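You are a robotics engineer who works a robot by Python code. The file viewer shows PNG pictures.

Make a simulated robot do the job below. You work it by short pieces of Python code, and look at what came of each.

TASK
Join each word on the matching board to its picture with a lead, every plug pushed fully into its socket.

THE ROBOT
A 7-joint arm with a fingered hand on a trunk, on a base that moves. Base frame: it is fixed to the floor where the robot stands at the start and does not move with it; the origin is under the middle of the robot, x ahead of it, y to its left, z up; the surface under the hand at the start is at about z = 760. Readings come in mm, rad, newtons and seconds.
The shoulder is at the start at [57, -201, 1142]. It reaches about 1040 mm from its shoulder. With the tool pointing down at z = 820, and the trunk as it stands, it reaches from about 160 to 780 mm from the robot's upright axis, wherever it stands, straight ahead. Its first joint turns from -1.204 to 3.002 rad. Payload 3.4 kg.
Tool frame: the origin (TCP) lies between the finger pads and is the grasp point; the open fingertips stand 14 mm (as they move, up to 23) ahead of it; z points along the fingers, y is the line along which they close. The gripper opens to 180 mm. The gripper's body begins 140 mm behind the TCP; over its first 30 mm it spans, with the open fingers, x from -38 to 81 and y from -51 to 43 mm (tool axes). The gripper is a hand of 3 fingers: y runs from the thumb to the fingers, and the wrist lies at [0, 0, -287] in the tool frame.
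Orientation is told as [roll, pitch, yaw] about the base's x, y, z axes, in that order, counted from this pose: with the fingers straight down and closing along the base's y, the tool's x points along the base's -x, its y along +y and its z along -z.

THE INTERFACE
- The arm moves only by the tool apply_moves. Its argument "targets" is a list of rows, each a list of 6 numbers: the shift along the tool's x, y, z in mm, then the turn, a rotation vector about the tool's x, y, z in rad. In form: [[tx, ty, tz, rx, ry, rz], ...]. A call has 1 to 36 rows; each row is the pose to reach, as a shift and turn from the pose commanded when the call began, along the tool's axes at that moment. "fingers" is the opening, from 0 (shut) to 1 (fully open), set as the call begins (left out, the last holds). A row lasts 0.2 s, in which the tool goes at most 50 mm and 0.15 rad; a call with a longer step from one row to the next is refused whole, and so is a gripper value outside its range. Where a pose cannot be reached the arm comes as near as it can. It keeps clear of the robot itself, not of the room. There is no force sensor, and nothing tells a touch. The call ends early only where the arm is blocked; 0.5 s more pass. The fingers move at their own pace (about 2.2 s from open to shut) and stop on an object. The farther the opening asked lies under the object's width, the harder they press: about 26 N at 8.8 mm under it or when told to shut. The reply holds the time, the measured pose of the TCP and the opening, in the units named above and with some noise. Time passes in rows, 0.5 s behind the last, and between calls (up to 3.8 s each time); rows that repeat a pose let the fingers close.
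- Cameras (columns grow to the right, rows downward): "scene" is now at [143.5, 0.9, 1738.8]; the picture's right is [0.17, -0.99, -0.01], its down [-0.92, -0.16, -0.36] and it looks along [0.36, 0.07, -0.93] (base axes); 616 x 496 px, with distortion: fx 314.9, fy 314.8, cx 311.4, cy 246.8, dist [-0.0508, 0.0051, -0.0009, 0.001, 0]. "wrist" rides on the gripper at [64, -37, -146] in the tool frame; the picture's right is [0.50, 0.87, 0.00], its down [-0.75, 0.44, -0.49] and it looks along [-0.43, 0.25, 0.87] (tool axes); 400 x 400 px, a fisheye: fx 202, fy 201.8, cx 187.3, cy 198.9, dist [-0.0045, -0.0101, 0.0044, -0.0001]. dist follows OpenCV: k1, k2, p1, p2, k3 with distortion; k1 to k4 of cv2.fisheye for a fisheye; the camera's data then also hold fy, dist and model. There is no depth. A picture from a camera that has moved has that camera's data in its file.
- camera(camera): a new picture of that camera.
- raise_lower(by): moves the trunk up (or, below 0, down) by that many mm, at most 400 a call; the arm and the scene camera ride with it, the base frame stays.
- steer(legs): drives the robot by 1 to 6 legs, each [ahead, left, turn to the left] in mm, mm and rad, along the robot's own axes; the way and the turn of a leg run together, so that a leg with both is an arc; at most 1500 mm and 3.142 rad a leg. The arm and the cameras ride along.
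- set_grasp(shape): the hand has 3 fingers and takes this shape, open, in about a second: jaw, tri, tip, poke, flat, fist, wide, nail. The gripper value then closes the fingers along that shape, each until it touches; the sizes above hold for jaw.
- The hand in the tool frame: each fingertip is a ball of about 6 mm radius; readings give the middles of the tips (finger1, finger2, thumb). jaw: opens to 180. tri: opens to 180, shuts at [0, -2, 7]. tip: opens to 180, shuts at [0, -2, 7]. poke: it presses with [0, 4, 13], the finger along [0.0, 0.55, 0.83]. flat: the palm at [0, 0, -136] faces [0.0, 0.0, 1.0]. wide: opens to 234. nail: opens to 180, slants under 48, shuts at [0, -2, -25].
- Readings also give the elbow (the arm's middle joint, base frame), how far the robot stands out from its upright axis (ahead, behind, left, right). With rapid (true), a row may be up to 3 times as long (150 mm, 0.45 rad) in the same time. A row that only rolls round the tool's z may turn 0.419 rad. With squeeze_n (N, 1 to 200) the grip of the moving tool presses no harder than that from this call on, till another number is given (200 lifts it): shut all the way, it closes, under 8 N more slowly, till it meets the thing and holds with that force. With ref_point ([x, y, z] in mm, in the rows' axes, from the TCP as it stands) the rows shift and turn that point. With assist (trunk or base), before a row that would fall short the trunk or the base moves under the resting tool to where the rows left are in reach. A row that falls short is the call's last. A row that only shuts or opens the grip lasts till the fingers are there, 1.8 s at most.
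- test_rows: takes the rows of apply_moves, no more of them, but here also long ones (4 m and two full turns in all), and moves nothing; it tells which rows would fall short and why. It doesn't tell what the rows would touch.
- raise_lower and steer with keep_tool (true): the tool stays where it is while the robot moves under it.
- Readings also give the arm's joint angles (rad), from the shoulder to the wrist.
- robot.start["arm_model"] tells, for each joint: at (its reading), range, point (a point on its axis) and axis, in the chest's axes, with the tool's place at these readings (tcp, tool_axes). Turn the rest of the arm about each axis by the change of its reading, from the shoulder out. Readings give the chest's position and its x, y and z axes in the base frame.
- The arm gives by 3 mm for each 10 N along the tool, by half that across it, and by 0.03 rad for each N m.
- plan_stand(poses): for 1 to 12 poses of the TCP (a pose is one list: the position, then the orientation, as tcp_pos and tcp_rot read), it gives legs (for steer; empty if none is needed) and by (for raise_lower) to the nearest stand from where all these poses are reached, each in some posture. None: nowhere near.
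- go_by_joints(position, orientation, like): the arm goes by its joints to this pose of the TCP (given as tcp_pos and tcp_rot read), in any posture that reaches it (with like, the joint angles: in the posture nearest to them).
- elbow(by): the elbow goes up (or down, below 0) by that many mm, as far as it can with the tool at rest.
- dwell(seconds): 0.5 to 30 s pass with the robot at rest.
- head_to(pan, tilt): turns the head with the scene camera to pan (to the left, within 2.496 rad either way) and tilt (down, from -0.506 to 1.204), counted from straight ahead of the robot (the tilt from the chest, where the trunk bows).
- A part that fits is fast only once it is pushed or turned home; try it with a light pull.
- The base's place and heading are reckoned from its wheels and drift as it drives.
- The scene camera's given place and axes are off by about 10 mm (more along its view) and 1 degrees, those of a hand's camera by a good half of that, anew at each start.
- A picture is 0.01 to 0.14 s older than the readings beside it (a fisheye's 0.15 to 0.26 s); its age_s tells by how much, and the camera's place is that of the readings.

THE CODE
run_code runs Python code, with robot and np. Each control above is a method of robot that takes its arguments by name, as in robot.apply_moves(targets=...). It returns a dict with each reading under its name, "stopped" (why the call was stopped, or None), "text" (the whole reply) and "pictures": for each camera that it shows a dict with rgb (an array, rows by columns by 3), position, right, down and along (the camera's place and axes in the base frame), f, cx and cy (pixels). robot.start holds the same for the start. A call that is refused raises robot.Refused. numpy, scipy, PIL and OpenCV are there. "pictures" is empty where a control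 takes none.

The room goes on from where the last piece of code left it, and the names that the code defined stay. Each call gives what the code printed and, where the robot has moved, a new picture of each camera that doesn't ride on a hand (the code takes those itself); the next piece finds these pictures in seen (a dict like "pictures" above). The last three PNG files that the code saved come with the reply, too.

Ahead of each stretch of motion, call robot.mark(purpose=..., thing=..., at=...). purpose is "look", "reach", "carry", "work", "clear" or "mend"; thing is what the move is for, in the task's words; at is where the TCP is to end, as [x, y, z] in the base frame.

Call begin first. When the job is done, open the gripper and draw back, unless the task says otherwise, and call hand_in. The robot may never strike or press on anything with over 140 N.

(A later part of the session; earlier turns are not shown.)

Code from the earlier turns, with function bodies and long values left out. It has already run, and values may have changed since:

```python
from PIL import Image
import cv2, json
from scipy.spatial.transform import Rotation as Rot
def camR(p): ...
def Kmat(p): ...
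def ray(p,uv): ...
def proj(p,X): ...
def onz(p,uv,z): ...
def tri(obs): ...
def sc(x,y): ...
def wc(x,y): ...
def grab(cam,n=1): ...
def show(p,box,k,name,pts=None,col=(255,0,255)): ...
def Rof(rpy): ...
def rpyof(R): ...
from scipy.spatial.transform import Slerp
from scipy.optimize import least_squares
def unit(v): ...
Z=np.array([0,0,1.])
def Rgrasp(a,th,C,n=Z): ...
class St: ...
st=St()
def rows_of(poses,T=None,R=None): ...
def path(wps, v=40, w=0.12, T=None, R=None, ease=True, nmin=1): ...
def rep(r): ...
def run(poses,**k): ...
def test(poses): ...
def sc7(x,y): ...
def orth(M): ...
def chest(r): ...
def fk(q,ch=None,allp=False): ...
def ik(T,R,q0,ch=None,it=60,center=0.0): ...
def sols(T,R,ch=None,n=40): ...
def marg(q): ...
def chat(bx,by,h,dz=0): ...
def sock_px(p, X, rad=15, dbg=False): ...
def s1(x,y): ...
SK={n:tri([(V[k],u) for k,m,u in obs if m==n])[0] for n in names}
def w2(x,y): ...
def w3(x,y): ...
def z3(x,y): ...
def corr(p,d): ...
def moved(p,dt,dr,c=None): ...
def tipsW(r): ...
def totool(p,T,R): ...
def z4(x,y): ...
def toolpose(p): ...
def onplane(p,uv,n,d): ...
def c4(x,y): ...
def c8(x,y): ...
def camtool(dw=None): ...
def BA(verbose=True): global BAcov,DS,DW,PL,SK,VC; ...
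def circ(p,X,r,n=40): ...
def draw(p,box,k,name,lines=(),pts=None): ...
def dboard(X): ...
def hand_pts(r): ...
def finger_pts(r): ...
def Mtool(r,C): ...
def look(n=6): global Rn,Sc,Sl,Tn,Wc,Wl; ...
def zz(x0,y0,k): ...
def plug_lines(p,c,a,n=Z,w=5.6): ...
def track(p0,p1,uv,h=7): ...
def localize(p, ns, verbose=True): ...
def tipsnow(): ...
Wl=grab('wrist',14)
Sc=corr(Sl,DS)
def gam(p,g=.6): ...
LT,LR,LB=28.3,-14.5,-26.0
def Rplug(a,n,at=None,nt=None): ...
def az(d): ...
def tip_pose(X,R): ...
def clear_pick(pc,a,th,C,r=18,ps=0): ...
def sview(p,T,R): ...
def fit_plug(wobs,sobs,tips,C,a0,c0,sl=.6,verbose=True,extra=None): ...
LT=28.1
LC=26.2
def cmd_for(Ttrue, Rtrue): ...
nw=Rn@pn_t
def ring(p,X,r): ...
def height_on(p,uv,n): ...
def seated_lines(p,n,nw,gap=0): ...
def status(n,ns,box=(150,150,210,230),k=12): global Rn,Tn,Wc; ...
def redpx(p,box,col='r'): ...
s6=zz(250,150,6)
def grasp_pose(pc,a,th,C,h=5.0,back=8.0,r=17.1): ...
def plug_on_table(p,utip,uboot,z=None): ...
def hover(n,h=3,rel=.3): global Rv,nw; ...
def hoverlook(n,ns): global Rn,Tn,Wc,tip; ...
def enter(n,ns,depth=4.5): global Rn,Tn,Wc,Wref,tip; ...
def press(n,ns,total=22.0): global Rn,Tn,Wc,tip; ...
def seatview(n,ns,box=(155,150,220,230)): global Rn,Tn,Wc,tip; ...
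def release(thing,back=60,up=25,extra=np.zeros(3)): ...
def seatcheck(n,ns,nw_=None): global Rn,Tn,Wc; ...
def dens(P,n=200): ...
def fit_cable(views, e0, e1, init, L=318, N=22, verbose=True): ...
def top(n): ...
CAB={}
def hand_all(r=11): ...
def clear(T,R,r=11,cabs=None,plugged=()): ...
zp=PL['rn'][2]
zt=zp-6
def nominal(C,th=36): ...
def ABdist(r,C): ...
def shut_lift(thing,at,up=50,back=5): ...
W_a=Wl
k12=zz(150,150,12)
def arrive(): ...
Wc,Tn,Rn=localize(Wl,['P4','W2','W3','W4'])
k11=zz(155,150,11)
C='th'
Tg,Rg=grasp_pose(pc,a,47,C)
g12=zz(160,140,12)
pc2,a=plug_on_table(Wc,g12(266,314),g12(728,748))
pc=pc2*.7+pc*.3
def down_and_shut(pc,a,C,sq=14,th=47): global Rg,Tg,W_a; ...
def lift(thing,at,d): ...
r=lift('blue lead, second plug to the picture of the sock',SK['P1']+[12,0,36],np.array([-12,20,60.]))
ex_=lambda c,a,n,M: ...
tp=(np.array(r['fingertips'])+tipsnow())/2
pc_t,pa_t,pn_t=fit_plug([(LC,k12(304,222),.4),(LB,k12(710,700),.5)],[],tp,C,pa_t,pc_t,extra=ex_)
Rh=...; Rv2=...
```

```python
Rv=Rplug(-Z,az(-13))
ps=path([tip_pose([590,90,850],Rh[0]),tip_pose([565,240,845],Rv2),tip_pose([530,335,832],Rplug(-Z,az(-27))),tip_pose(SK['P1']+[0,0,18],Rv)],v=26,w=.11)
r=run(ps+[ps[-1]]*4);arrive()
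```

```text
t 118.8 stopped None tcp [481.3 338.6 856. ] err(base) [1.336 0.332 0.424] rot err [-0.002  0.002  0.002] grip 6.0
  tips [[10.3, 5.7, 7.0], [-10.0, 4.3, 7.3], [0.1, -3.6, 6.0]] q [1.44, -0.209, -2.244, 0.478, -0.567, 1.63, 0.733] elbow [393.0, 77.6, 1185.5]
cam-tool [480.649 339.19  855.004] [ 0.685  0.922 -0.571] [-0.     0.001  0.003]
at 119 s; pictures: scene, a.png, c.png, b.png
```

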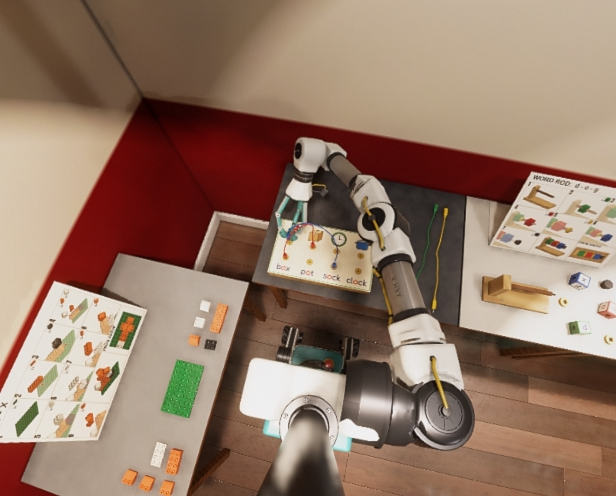

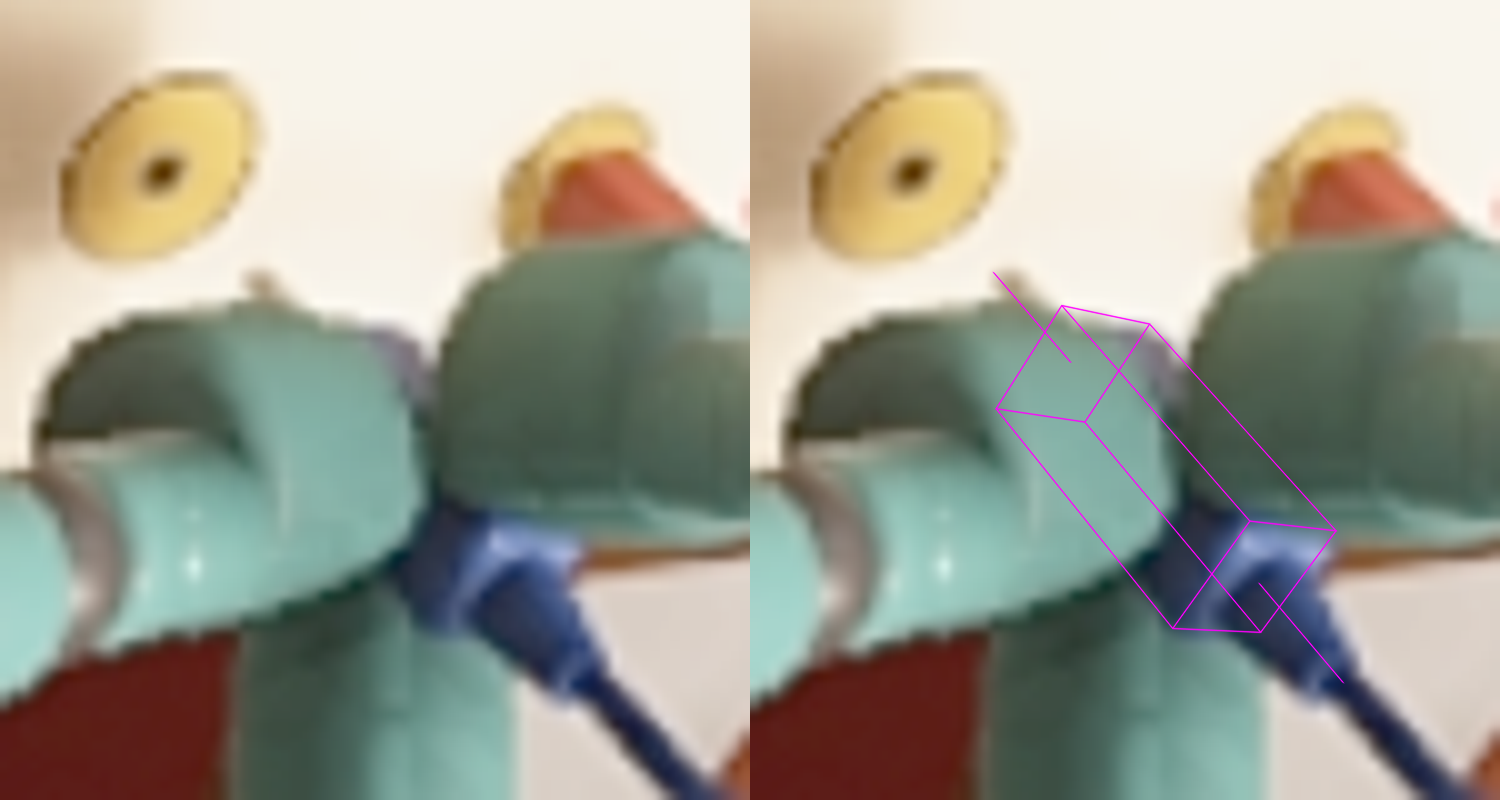

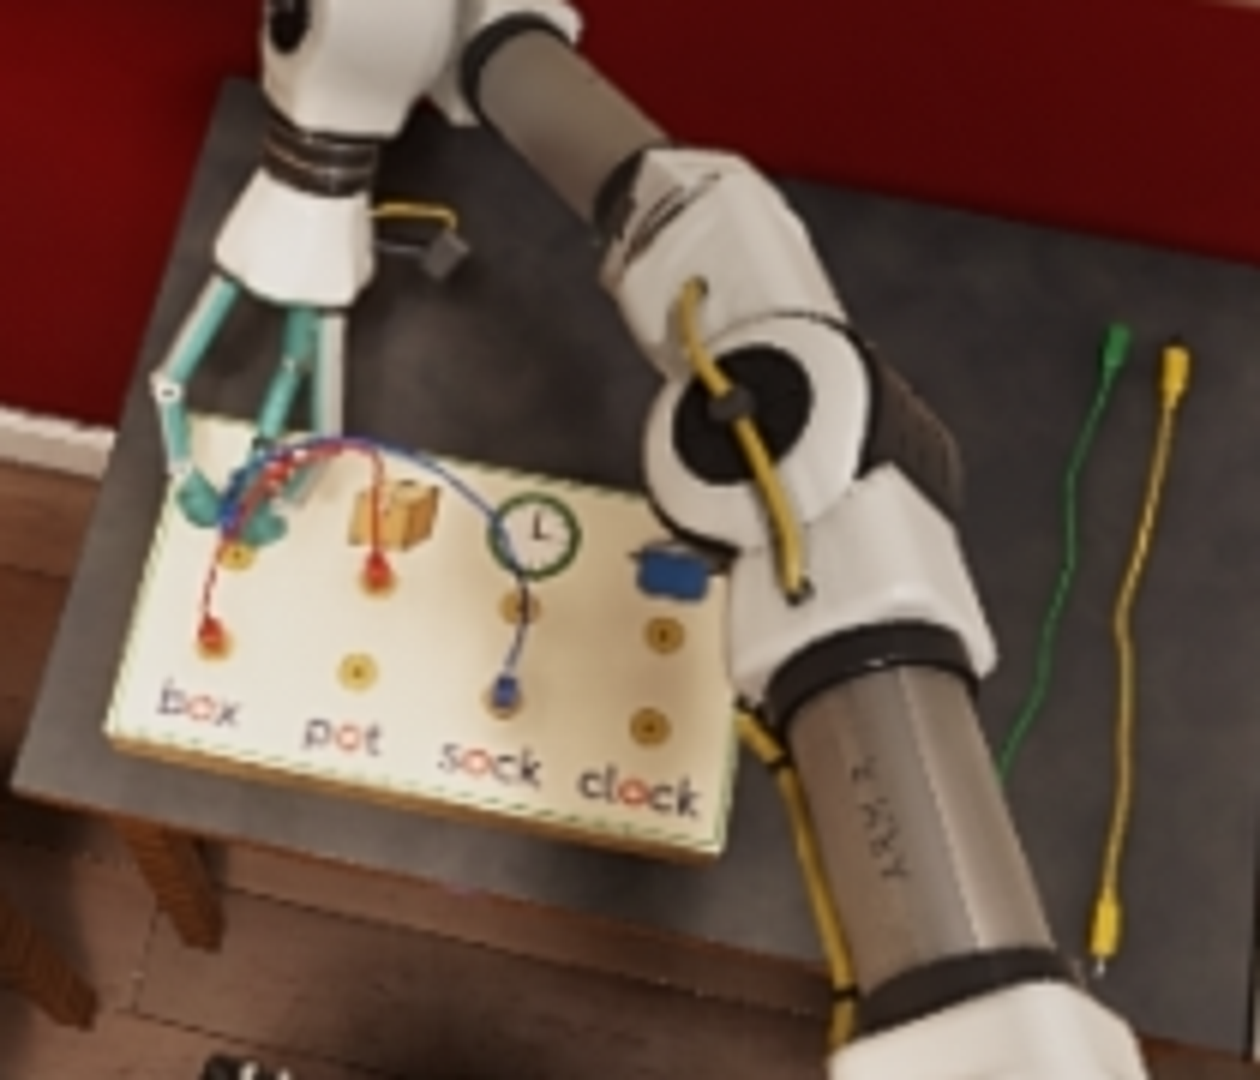

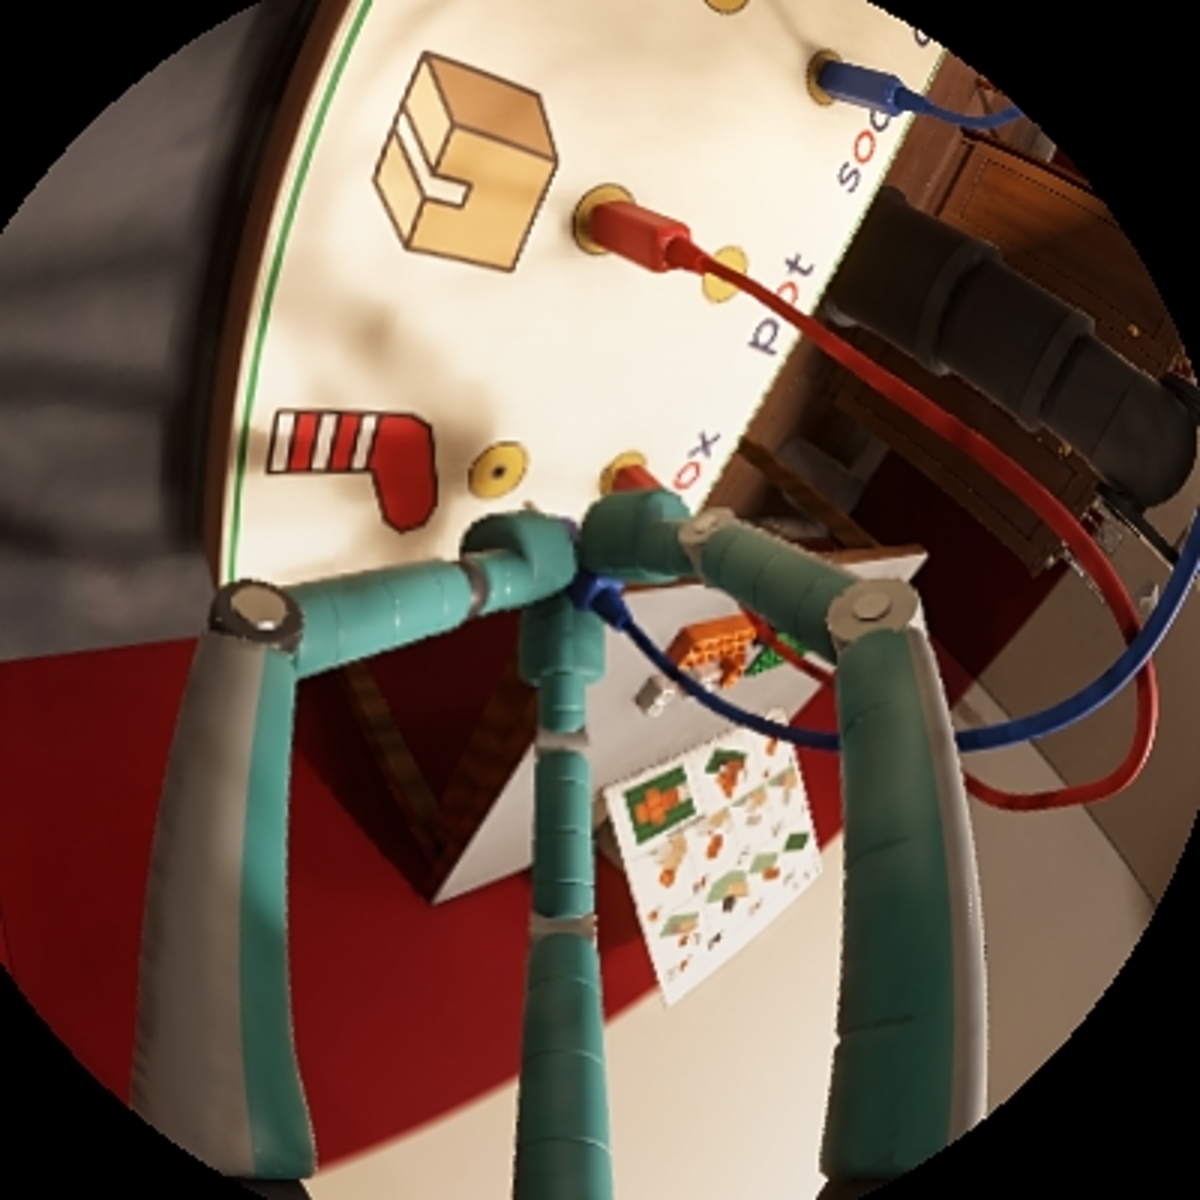

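```python
def rect(p,X,rad,step=.5):
    g=np.arange(-rad,rad+.1,step);xx,yy=np.meshgrid(g,g)
    uv=proj(p,np.c_[X[0]+xx.ravel(),X[1]+yy.ravel(),np.full(xx.size,X[2])]).astype(np.float32)
    im=cv2.remap(p['rgb'].astype(np.float32),uv[:,0].reshape(xx.shape),uv[:,1].reshape(xx.shape),cv2.INTER_CUBIC)
    im=np.log(im.clip(5,300));return im-cv2.GaussianBlur(im,(0,0),7)
def match(ref,p,X,rad=11,sr=5):
    A=rect(ref,X,rad+sr);B=rect(p,X,rad+sr);k=2*sr;m=cv2.matchTemplate(B,A[k:-k,k:-k],cv2.TM_CCOEFF_NORMED)
    j,i=np.unravel_index(m.argmax(),m.shape)
    if not(0<i<m.shape[1]-1 and 0<j<m.shape[0]-1): return None,0
    dx=(m[j,i-1]-m[j,i+1])/(2*(m[j,i-1]-2*m[j,i]+m[j,i+1]));dy=(m[j-1,i]-m[j+1,i])/(2*(m[j-1,i]-2*m[j,i]+m[j+1,i]))
    return proj(p,X+np.array([(i+dx-k)*.5,(j+dy-k)*.5,0])),m.max()
FE=[]
def localize(p,ns,verbose=True):
    p=corr(p,DW);us=[sock_px(p,SK[n]) for n in ns];X=[SK[n] for n in ns];T,R=toolpose(Wl)
    for ref,Y in FE:
        u,q=match(ref,p,Y)
        if q>.75: us.append(u);X.append(Y)
    X=np.array(X);us=np.array(us)
    f=lambda x:np.r_[((np.atleast_2d(proj(moved(p,x[:3],x[3:],T),X))-us)/.15).ravel(),x[:3]/1.0,x[3:]/.002]
    o=least_squares(f,np.zeros(6),loss='soft_l1',f_scale=2,x_scale='jac');x=o.x
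    if verbose: print('loc',x,(o.fun[:-6]*.15).round(2))
    return moved(p,x[:3],x[3:],T),T+x[:3],Rot.from_rotvec(x[3:]).as_matrix()@R
# first with landmarks from earlier, well placed views
zb=SK['P1'][2]
Xb=[onz(Wc,w3(*u),zb) for u in[(455,185),(430,75),(500,250),(535,120)]];Xs=[onz(Wc,w3(*u),zb) for u in[(310,440),(405,470)]]
FE=[(VC['W6'],Y) for Y in Xb]
Wc,Tn,Rn=localize(Wl,['P1']);print(Tn-st.T)
FE=[(Wc,Y) for Y in Xb+Xs]
k10=zz(150,140,10);tp=(np.array(r['fingertips'])+tipsnow())/2
pc_t,pa_t,pn_t=fit_plug([(LC,k10(264,290),.4),(LB,k10(585,680),.5)],[],tp,C,pa_t,pc_t,extra=ex_)
tip=Tn+Rn@(pc_t+LT*pa_t);print('tip',tip-SK['P1'],'axis',Rn@pa_t)
robot.mark(purpose='work',thing='blue lead, second plug into the socket of the sock picture',at=tip_pose(SK['P1']-[0,0,13],Rv)[0].tolist())
ps=path([hover('P1')],v=6)
r=run(ps+[ps[-1]]*3)
hoverlook('P1',[])
```

```text
loc [ 0.056 -1.077 -0.062  0.003  0.001  0.003] [ 0.75  0.12  0.08 -0.23 -0.22 -0.09 -0.14  0.21]
[ 0.74  -0.155 -0.633]
c [-0.335  2.663 14.883] a [ 0.001 -0.586  0.81 ] theta 35.9 skew -1.8 tip [ -0.312 -13.809  37.649] sd [0.524 0.465 1.078] res [-0.   0.1 -0.1  0.2 -0.1 -0.6 -0.3 -0.7]
pinch along,up -7.6 2.8 C along,up -3.2 10.3 AB 20.4
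tip [-1.025  0.663 17.277] axis [-0.047  0.023 -0.999]
t 120.3 stopped None tcp [478.9 338.1 842.8] err(base) [-0.793 -0.27   1.333] rot err [0.004 0.004 0.   ] grip 6.0
  tips [[10.3, 5.7, 7.0], [-10.0, 4.3, 7.3], [0.1, -3.6, 6.0]] q [1.445, -0.185, -2.199, 0.553, -0.651, 1.564, 0.778] elbow [393.3, 67.0, 1186.5]
cam-tool [477.521 337.719 842.697] [-2.172 -0.651  1.23 ] [0.002 0.003 0.004]
loc [ 1.56   0.134 -1.613  0.001 -0.001  0.002] [ 0.03  0.    0.04  0.   -0.07  0.01 -0.06 -0.06  0.06  0.13 -0.01 -0.11]
off [-0.612 -0.517 -0.383] tip [-0.841 -0.475  2.808] axis [-0. -0. -1.]
box (153, 149, 193, 189)
at 120 s; pictures: scene, a.png
```

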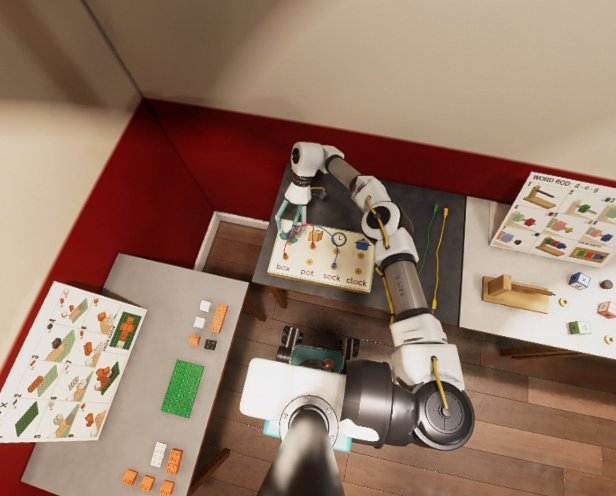

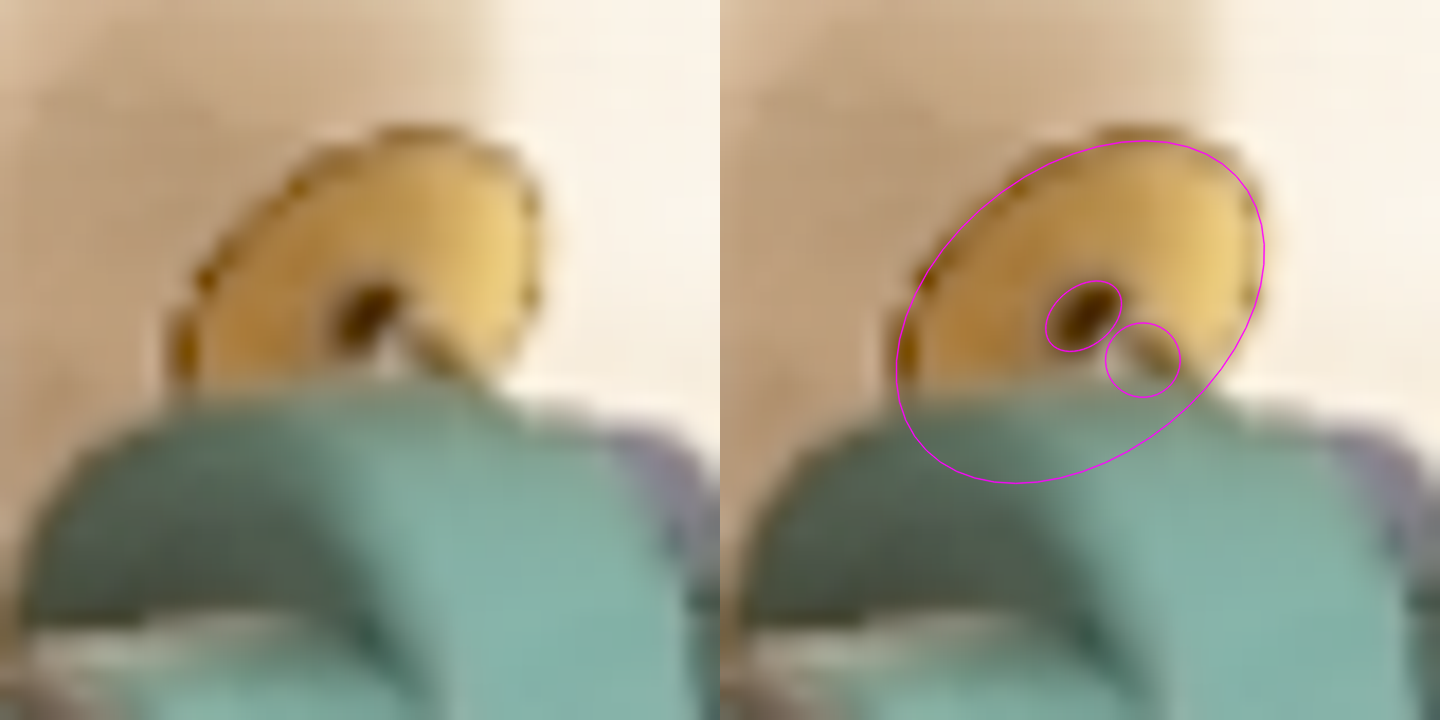

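```python
r=enter('P1',[],depth=5)
```

```text
t 122.0 stopped None tcp [479.5 340.  834.7] err(base) [-1.034  1.155  1.041] rot err [0.003 0.004 0.   ] grip 6.1
  tips [[10.3, 5.7, 7.0], [-10.0, 4.3, 7.3], [-0.2, -3.7, 5.5]] q [1.405, -0.195, -2.143, 0.501, -0.716, 1.588, 0.771] elbow [389.3, 70.9, 1175.8]
cam-tool [479.597 339.632 832.874] [-0.937  0.787 -0.785] [0.003 0.002 0.001]
loc [ 0.213 -1.549  1.383  0.003  0.     0.004] [-0.03  0.03 -0.03 -0.14 -0.05 -0.07 -0.1   0.05  0.06 -0.2   0.28  0.7 ]
off [-0.724 -0.762  0.598] tip (if not slipped) [-0.117 -0.104 -4.008] axis [-0.     0.003 -1.   ]
at 122 s; pictures: scene, a.png
```

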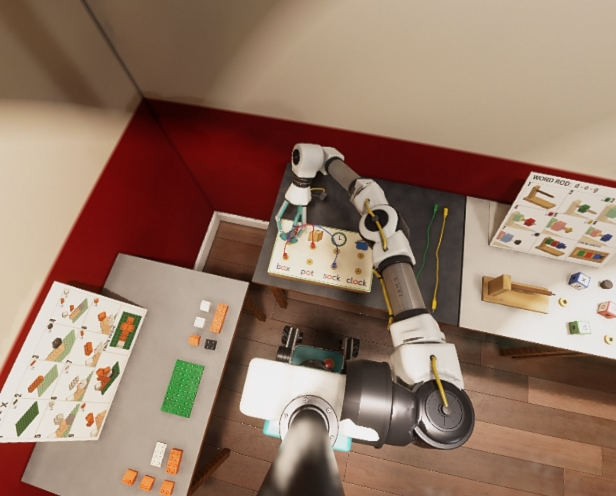

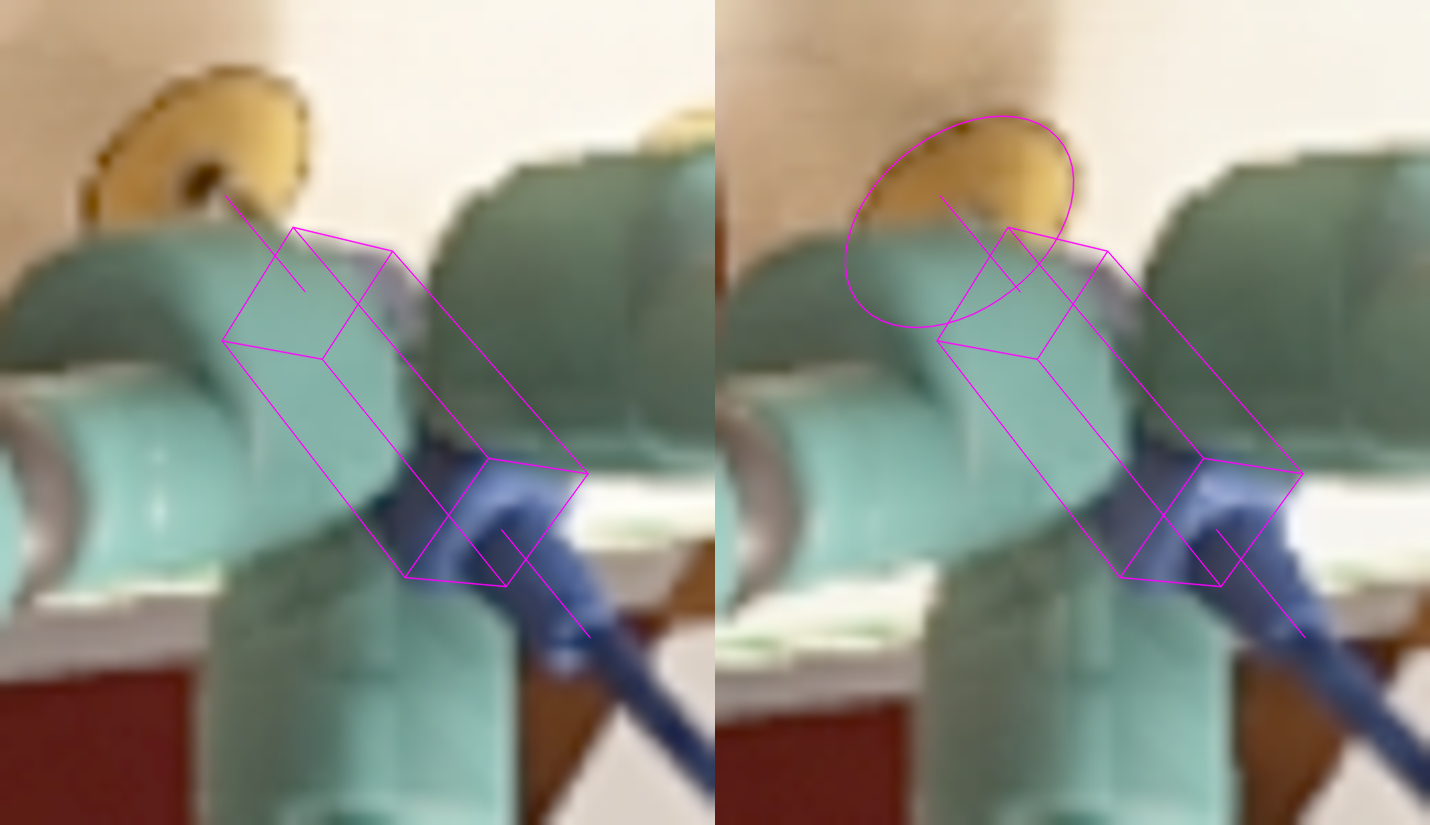

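```python
FE=FE[:5]
def press(n,ns,total=23.5,sq=19,comp=1.0):
    global Wc,Tn,Rn,tip
    e=tip-SK[n];nh=unit(np.r_[nw[:2],0]);T0=st.T-np.r_[e[:2]*.6,0];d=total+e[2]
    ps=path([(T0-[0,0,max(1,7+e[2])],st.R),(T0-[0,0,d]-comp*nh,st.R)],v=2.5)
    t=test(ps)
    if 'every row' not in t['text']: return None
    r=run(ps+[ps[-1]]*3,fingers=0,squeeze_n=sq)
    seatview(n,ns);return r
r=press('P1',[])
```

```text
every row is in reach
fingertips at the last pose, as now bent (base frame): [[469.0, 331.0, 811.0], [473.0, 350.0, 811.0], [478.0, 339.0, 807.0]]
t 124.5 stopped None tcp [480.7 341.4 820.5] err(base) [1.072 2.276 6.333] rot err [0.005 0.007 0.   ] grip 6.8
  tips [[9.8, 7.3, 6.9], [-8.4, 6.6, 7.5], [0.3, -0.6, 4.3]] q [1.365, -0.229, -2.159, 0.408, -0.714, 1.611, 0.733] elbow [382.0, 84.9, 1162.5]
cam-tool [480.541 339.122 820.621] [ 0.913 -0.002  6.454] [0.005 0.007 0.   ]
loc [ 0.293 -0.663  0.403  0.001 -0.     0.003] [-0.01 -0.05 -0.04 -0.03 -0.01 -0.03 -0.02  0.03  0.11  0.08]
off [ 1.206 -0.665  6.856] tip (if not slipped) [  0.746   0.28  -17.197] axis [-0.005  0.003 -1.   ]
at 125 s; pictures: scene, a.png
```

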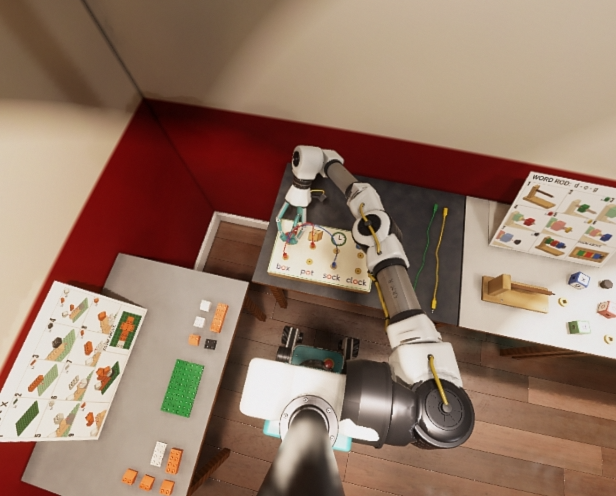

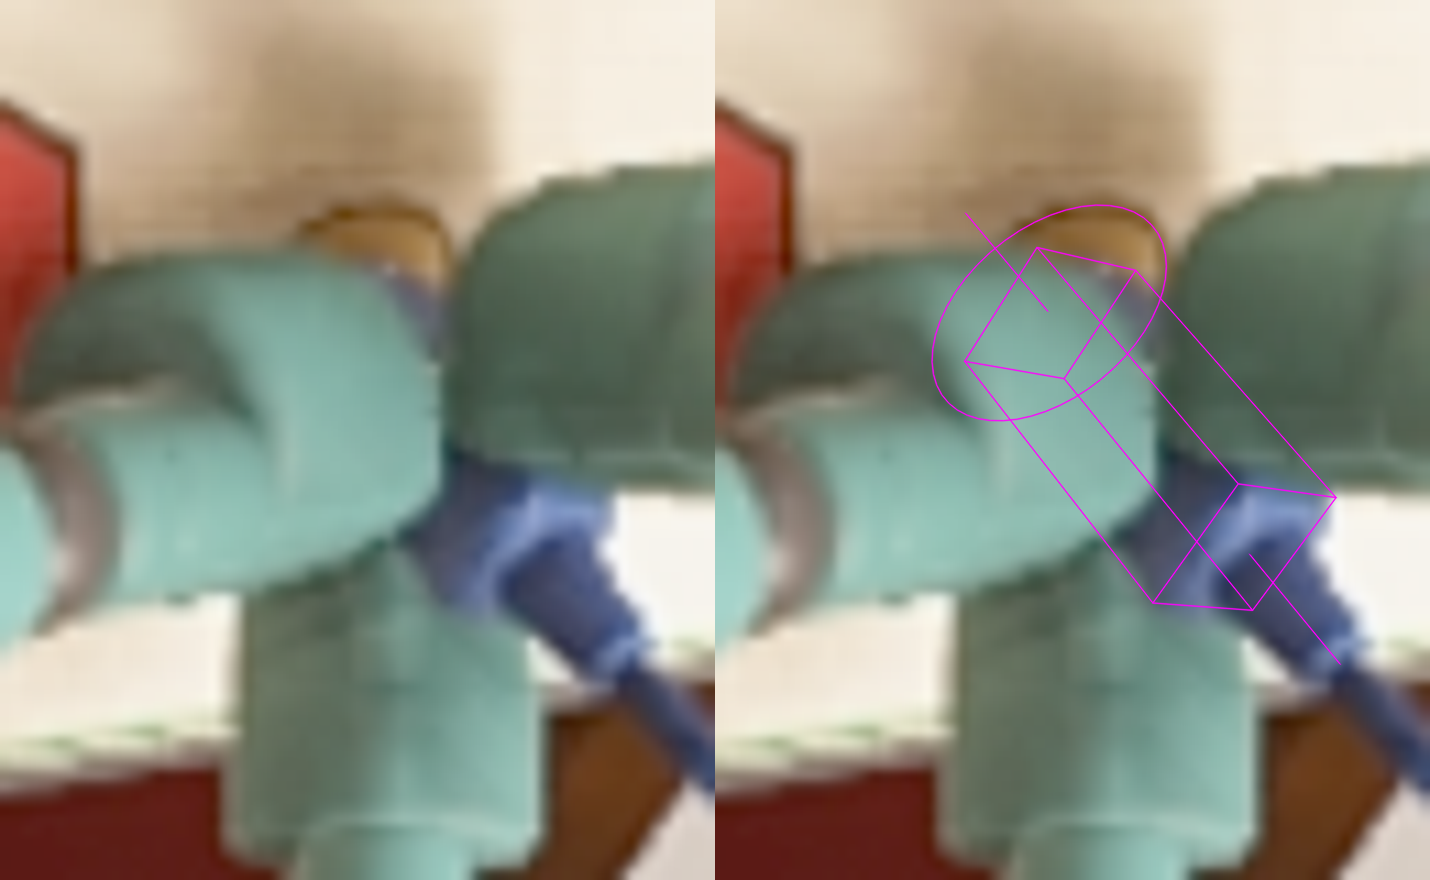

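```python
print(height_on(Wc,k11(625,665),'P1'))
off=Tn-st.T
r=run(path([(st.T+np.r_[off[:2]*.6,off[2]+.3],st.R)],v=4))
R1=Rot.from_euler('z',-6,degrees=True).as_matrix()@st.R;R2=Rot.from_rotvec(-.18*np.cross(Z,az(-20))).as_matrix()@Rot.from_euler('z',-16,degrees=True).as_matrix()@st.R
Te=st.T+[62,-12,55]
ps=[(st.T,st.R)]*2+path([(st.T+[17,-3,16],R1),(Te,R2)],v=18)
t=test(ps);print(R2[:,2],st.R[:,2])
if 'every row' in t['text']:
    robot.mark(purpose='clear',thing='blue lead, second plug',at=Te.tolist())
    r=run(ps+[ps[-1]]*3,fingers=34/180)
    seatcheck('P1',[])
```

```text
(np.float64(39.98), 0.05)
t 125.2 stopped None tcp [479.6 337.9 823.9] err(base) [-0.752 -0.825  2.577] rot err [ 0.002  0.002 -0.001] grip 6.7
  tips [[10.3, 6.4, 7.2], [-8.8, 5.5, 6.5], [0.2, -2.1, 4.7]] q [1.379, -0.211, -2.15, 0.457, -0.721, 1.592, 0.752] elbow [390.6, 78.6, 1165.0]
every row is in reach
fingertips at the last pose, as now bent (base frame): [[530.0, 322.0, 872.0], [539.0, 338.0, 873.0], [542.0, 327.0, 871.0]]
[-0.372  0.217 -0.902] [-0.572  0.117 -0.812]
t 128.6 stopped None tcp [540.3 326.7 876.8] err(base) [-2.052 -0.025  0.477] rot err [ 0.001 -0.001  0.001] grip 35.5
  tips [[20.8, 12.0, 6.2], [-21.6, 12.1, 6.6], [-0.8, -24.3, 7.1]] q [1.567, -0.024, -2.089, 0.796, -0.778, 1.34, 1.098] elbow [411.2, 8.6, 1238.7]
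cam-tool [539.059 326.627 874.816] [-3.293 -0.098 -1.507] [ 0.002 -0.001  0.001]
loc [0.012 0.272 1.592 0.    0.    0.   ] [-0.1  -0.05 -0.01  0.    0.07 -0.13  0.05  0.08  0.    0.11]
box (200, 129, 250, 189)
at 129 s; pictures: scene, a.png, b.png, c.png
```

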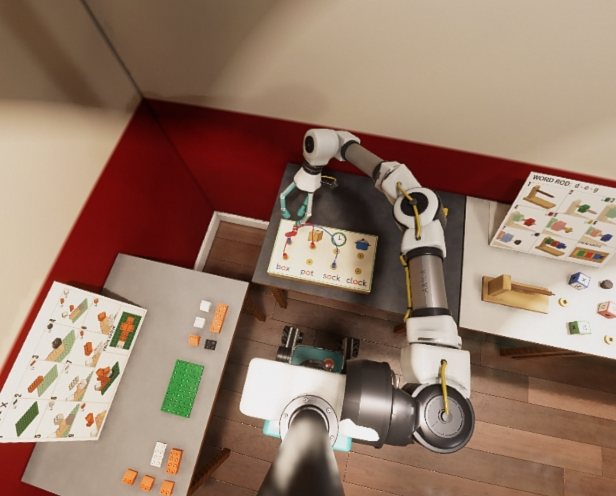

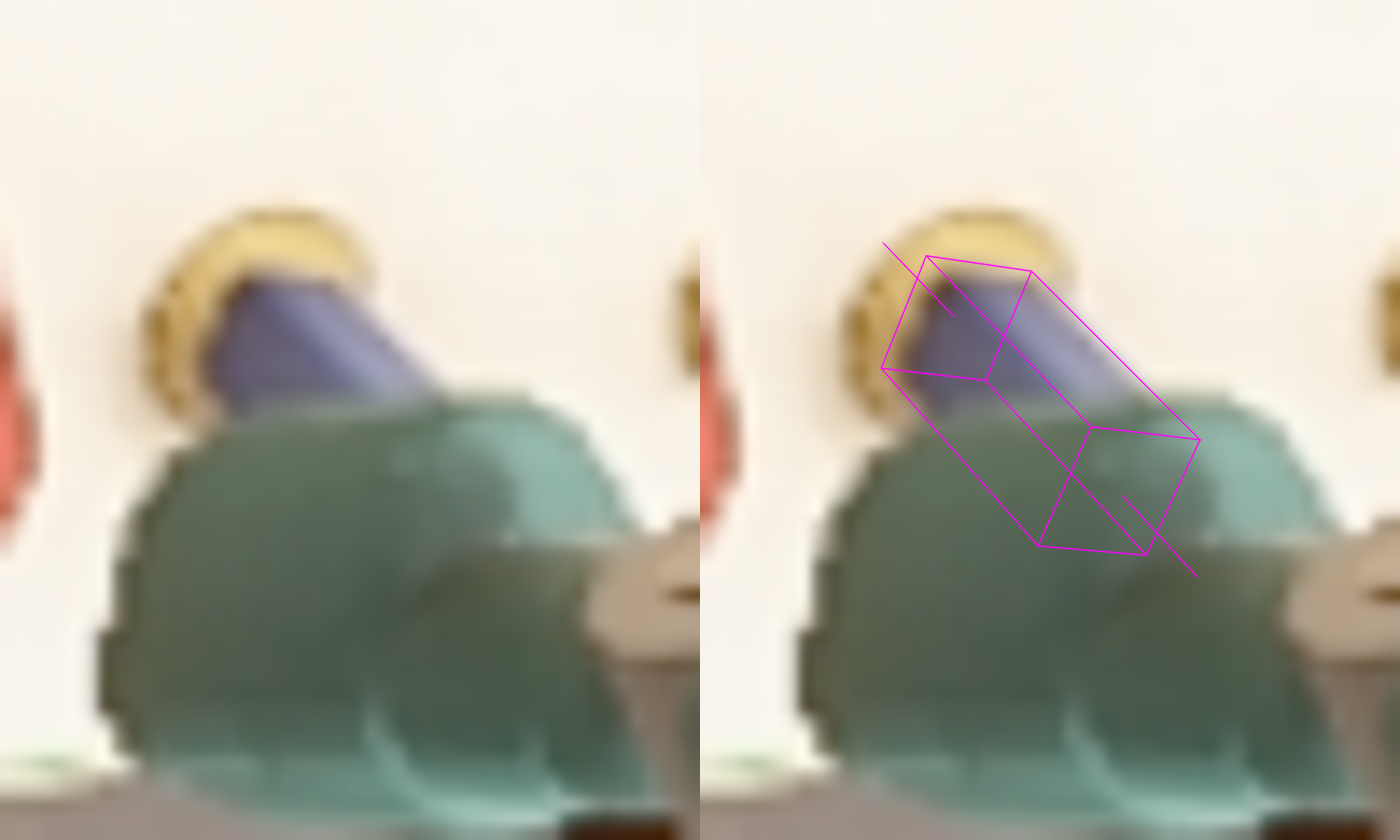

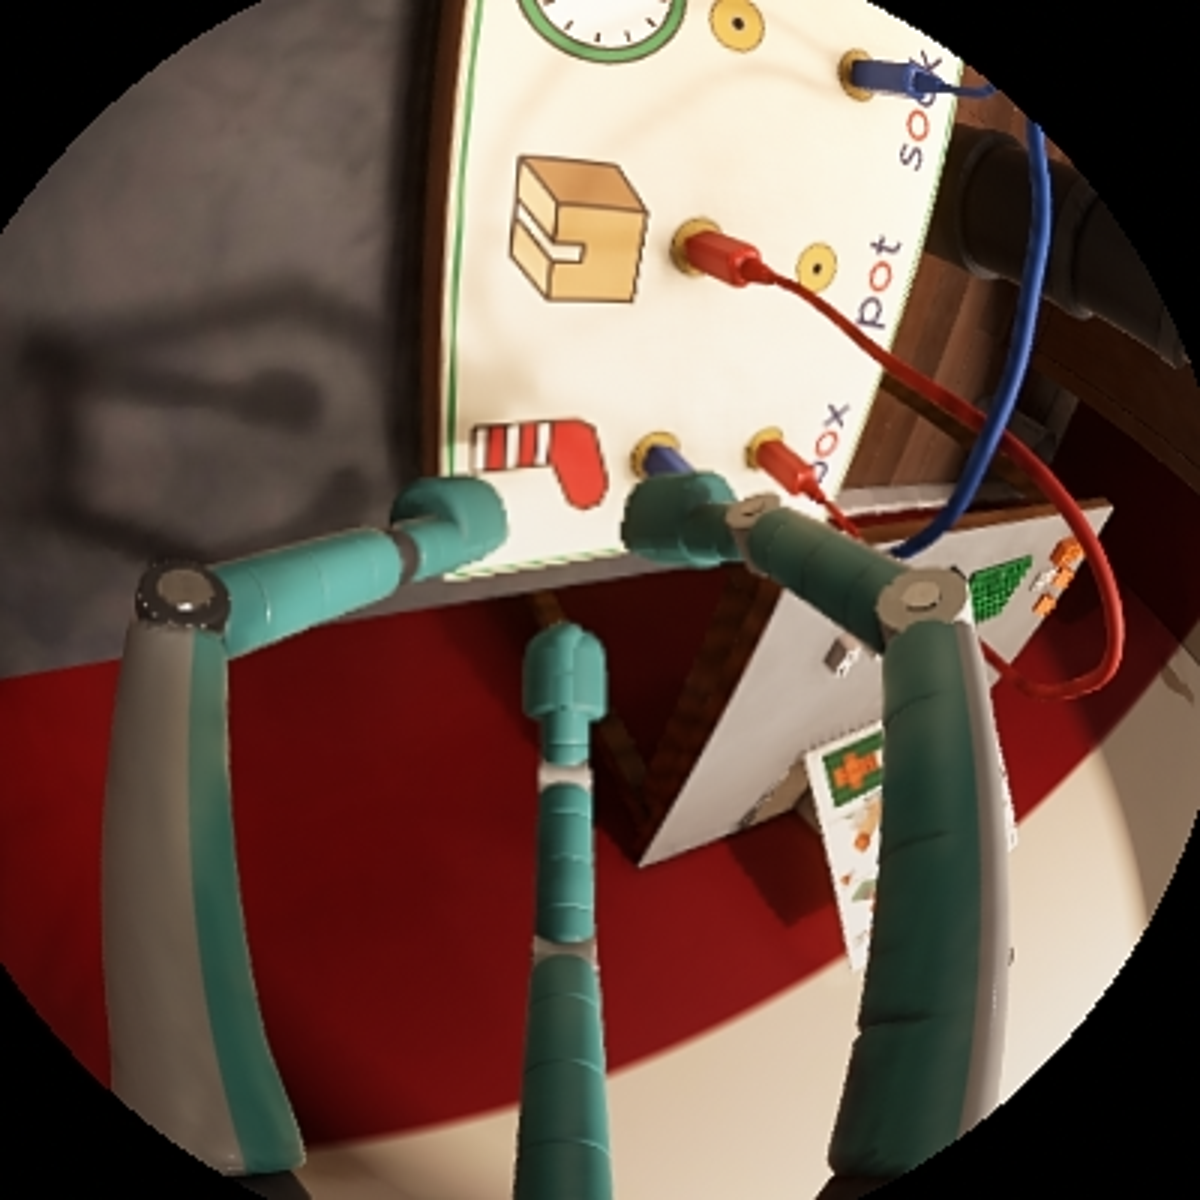

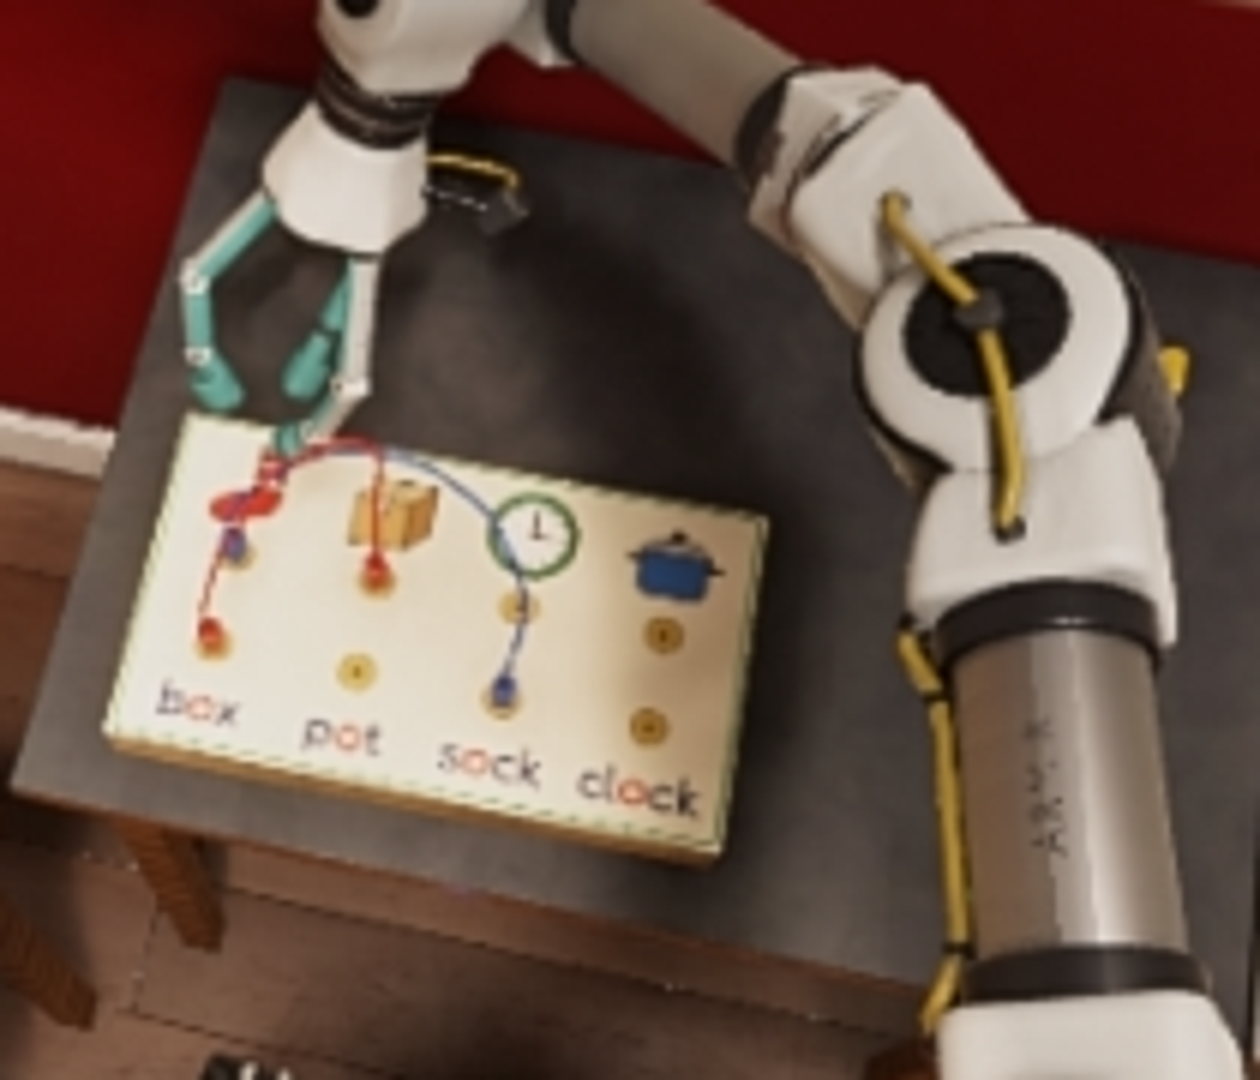

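```python
sp=dens([s6(*u) for u in[(508,665),(520,635),(525,595),(515,555),(492,515),(455,482),(410,458),(360,449),(320,455),(285,472)]],30)
wp=np.vstack([dens([w3(*u) for u in[(1036,130),(1041,200),(1034,290),(1010,385),(985,450),(955,512),(905,550)]],20),dens([w3(*u) for u in[(945,88),(970,92),(992,92)]],4)])
CAB['b']=fit_cable([(Sc,sp,.5),(Wc,wp,.8)],top('W3'),top('P1'),[top('W3')[0],[450,165,900],[495,230,935],[485,310,910],top('P1')[0]])
sp=dens([s6(*u) for u in[(203,605),(210,565),(222,530),(255,490),(290,462),(325,445),(360,442),(379,460),(379,500),(376,540)]],30)
wp=dens([w3(*u) for u in[(790,287),(850,330),(900,372),(980,420),(1050,485),(1100,565),(1117,640),(1095,682),(1040,692),(990,660)]],30)
CAB['r']=fit_cable([(Sc,sp,.5),(Wc,wp,.8)],top('W1'),top('P2'),CAB['r'])
```

```text
rms 0.35
[[407. 171. 840.]
 [409. 171. 855.]
 [415. 169. 869.]
 [425. 167. 880.]
 [436. 168. 890.]
 [448. 172. 898.]
 [460. 180. 906.]
 [469. 189. 913.]
 [477. 201. 920.]
 [482. 213. 926.]
 [486. 227. 931.]
 [489. 242. 934.]
 [489. 257. 935.]
 [488. 272. 934.]
 [486. 286. 928.]
 [483. 298. 918.]
 [481. 307. 907.]
 [478. 316. 894.]
 [475. 324. 882.]
 [473. 331. 868.]
 [471. 337. 854.]
 [469. 341. 840.]]
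rms 0.46
[[411. 342. 840.]
 [414. 343. 855.]
 [417. 342. 870.]
 [422. 340. 885.]
 [426. 338. 899.]
 [431. 334. 914.]
 [435. 330. 928.]
 [439. 323. 941.]
 [446. 316. 953.]
 [452. 307. 964.]
 [460. 296. 971.]
 [468. 283. 974.]
 [476. 270. 971.]
 [481. 262. 959.]
 [483. 257. 945.]
 [485. 255. 929.]
 [486. 256. 914.]
 [483. 256. 899.]
 [477. 256. 885.]
 [472. 255. 870.]
 [469. 255. 855.]
 [467. 255. 840.]]
at 129 s; pictures: none, as the robot has not moved
```

```python
ch=chest(st.last);pl=['W1','P2','W3','P1']
for n,Cc,ds in[('P3','th',(-70,-50,-35,-20,0)),('W4','f1',(200,215,230,245)),('P4','th',(-50,-30,-10)),('W2','f1',(180,190,205))]:
    c_,a_,n_=nominal(Cc,38)
    for d in ds:
        R=Rplug(-Z,az(d),a_,n_);T=SK[n]-[0,0,16]-R@(c_+LT*a_)
        q,e=ik(T,R,[1.3,.5,-1.7,1.6,-1.6,1.5,2],ch,it=80,center=.3)
        print(n,d,clear(T,R,plugged=pl+(['W4','P3'] if n in('P4','W2') else [])),clear(T+[0,0,32],R),q.round(2),round(marg(q),2),round(e,3))
```

```text
P3 -70 {'r': 76, 'b': 26, 'W1': 168, 'P2': 68, 'W3': 28, 'P1': 153} {'r': 74, 'b': 14} [ 1.04  0.76 -1.4   1.5  -1.28  1.12  1.73] 0.88 0.0
P3 -50 {'r': 70, 'b': 37, 'W1': 162, 'P2': 62, 'W3': 33, 'P1': 147} {'r': 68, 'b': 23} [ 1.15  0.61 -1.52  1.28 -1.18  1.33  1.38] 0.67 0.0
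P3 -35 {'r': 63, 'b': 43, 'W1': 158, 'P2': 58, 'W3': 38, 'P1': 140} {'r': 61, 'b': 27} [ 1.24  0.48 -1.63  1.11 -1.13  1.47  1.14] 0.54 0.0
P3 -20 {'r': 52, 'b': 36, 'W1': 152, 'P2': 50, 'W3': 42, 'P1': 133} {'r': 49, 'b': 20} [ 1.3   0.34 -1.73  0.95 -1.12  1.59  0.9 ] 0.41 0.0
P3 0 {'r': 32, 'b': 26, 'W1': 141, 'P2': 41, 'W3': 47, 'P1': 121} {'r': 30, 'b': 6} [ 1.34  0.16 -1.83  0.78 -1.16  1.73  0.6 ] 0.28 0.0
W4 200 {'r': 159, 'b': 57, 'W1': 218, 'P2': 154, 'W3': 52, 'P1': 232} {'r': 161, 'b': 60} [ 0.18  0.91 -0.71  2.46 -2.8   1.3   1.8 ] 0.05 0.0
W4 215 {'r': 165, 'b': 66, 'W1': 227, 'P2': 159, 'W3': 59, 'P1': 240} {'r': 165, 'b': 66} [ 0.09  1.   -0.56  2.38 -2.53  1.06  1.43] 0.14 0.0
W4 230 {'r': 170, 'b': 71, 'W1': 234, 'P2': 163, 'W3': 63, 'P1': 244} {'r': 169, 'b': 70} [ 0.44  1.19 -0.94  2.25 -2.24  0.78  1.18] 0.26 0.0
W4 245 {'r': 174, 'b': 75, 'W1': 238, 'P2': 168, 'W3': 68, 'P1': 248} {'r': 174, 'b': 74} [ 0.71  1.23 -1.24  2.1  -1.83  0.64  0.66] 0.41 0.0
P4 -50 {'r': 154, 'b': 93, 'W1': 243, 'P2': 147, 'W3': 90, 'P1': 233, 'W4': 34, 'P3': 62} {'r': 153, 'b': 82} [ 1.15  0.76 -1.53  1.29 -1.14  1.38  1.25] 0.62 0.0
P4 -30 {'r': 142, 'b': 81, 'W1': 236, 'P2': 137, 'W3': 84, 'P1': 222, 'W4': 39, 'P3': 56} {'r': 140, 'b': 72} [ 1.27  0.59 -1.68  1.11 -1.12  1.55  0.95] 0.46 0.0
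P4 -10 {'r': 122, 'b': 62, 'W1': 225, 'P2': 127, 'W3': 78, 'P1': 209, 'W4': 45, 'P3': 45} {'r': 121, 'b': 59} [ 1.34  0.42 -1.8   0.96 -1.14  1.67  0.67] 0.34 0.0
W2 180 {'r': 46, 'b': 44, 'W1': 42, 'P2': 47, 'W3': 41, 'P1': 76, 'W4': 121, 'P3': 74} {'r': 48, 'b': 51} [ 1.08  0.21 -1.67  2.13 -2.76  1.85  2.84] 0.1 0.0
W2 190 {'r': 52, 'b': 38, 'W1': 47, 'P2': 44, 'W3': 38, 'P1': 79, 'W4': 116, 'P3': 69} {'r': 51, 'b': 47} [ 1.08  0.3  -1.66  2.2  -2.79  1.73  2.67] 0.07 0.0
W2 205 {'r': 48, 'b': 30, 'W1': 55, 'P2': 40, 'W3': 35, 'P1': 83, 'W4': 107, 'P3': 62} {'r': 47, 'b': 43} [ 0.99  0.48 -1.56  2.27 -2.8   1.51  2.33] 0.06 0.0
at 129 s; pictures: none, as the robot has not moved
```

```python
FE=[]
X=onz(VC['S1'],[s1(997,236),s1(993,253),s1(987,279)],zp);print(X)
pc=PL['gf'].copy();a=unit(X[0]-X[2]);print(np.degrees(np.arctan2(a[1],a[0])))
C='th';Tg,Rg=grasp_pose(pc,a,47,C)
Rmid=Slerp([0,1],Rot.from_matrix([st.R,Rg]))([.2,.75]).as_matrix()
ps=path([([585,190,880],Rmid[0]),([665,-70,855],Rmid[1]),(Tg+[0,0,24]-5*a,Rg)],v=42)
print([min(clear(T,R,r=20,plugged=pl).values()) for T,R in ps]);print(max((T+hand_all(20)[0]@R.T)[:,0].max() for T,R in ps))
t=test(ps+[(Tg,Rg)])
robot.mark(purpose='reach',thing='green lead, far plug',at=Tg.tolist())
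if 'every row' in t['text']:
    r=run(ps+[ps[-1]]*4,fingers=22/180)
    look(8)
    draw(gam(Wl),(160,140,240,220),12,'a.png',plug_lines(Wc,pc,a));show(Wl,(0,0,400,400),2,'b.png')
```

```text
[[ 735.005 -182.461  767.672]
 [ 717.956 -179.422  767.672]
 [ 692.269 -174.955  767.672]]
-9.962018536187644
[26, 36, 55, 80, 104, 121, 141, 165, 193, 223, 255, 279, 289, 295]
728.2012202955385
every row is in reach
fingertips at the last pose, as now bent (base frame): [[703.0, -198.0, 764.0], [710.0, -158.0, 764.0], [733.0, -183.0, 789.0]]
t 133.0 stopped None tcp [ 705.1 -180.   800.4] err(base) [-0.917 -1.934 -1.369] rot err [ 0.001  0.001 -0.004] grip 21.1
  tips [[15.2, 9.9, 8.3], [-15.2, 7.8, 8.6], [0.1, -18.1, 7.3]] q [1.614, 0.873, -2.155, 1.524, -2.468, 0.661, 1.477] elbow [297.9, -305.4, 1251.2]
cam-tool [ 704.073 -180.299  798.395] [-1.944 -2.233 -3.375] [ 0.     0.002 -0.004]
at 133 s; pictures: scene, a.png, b.png
```

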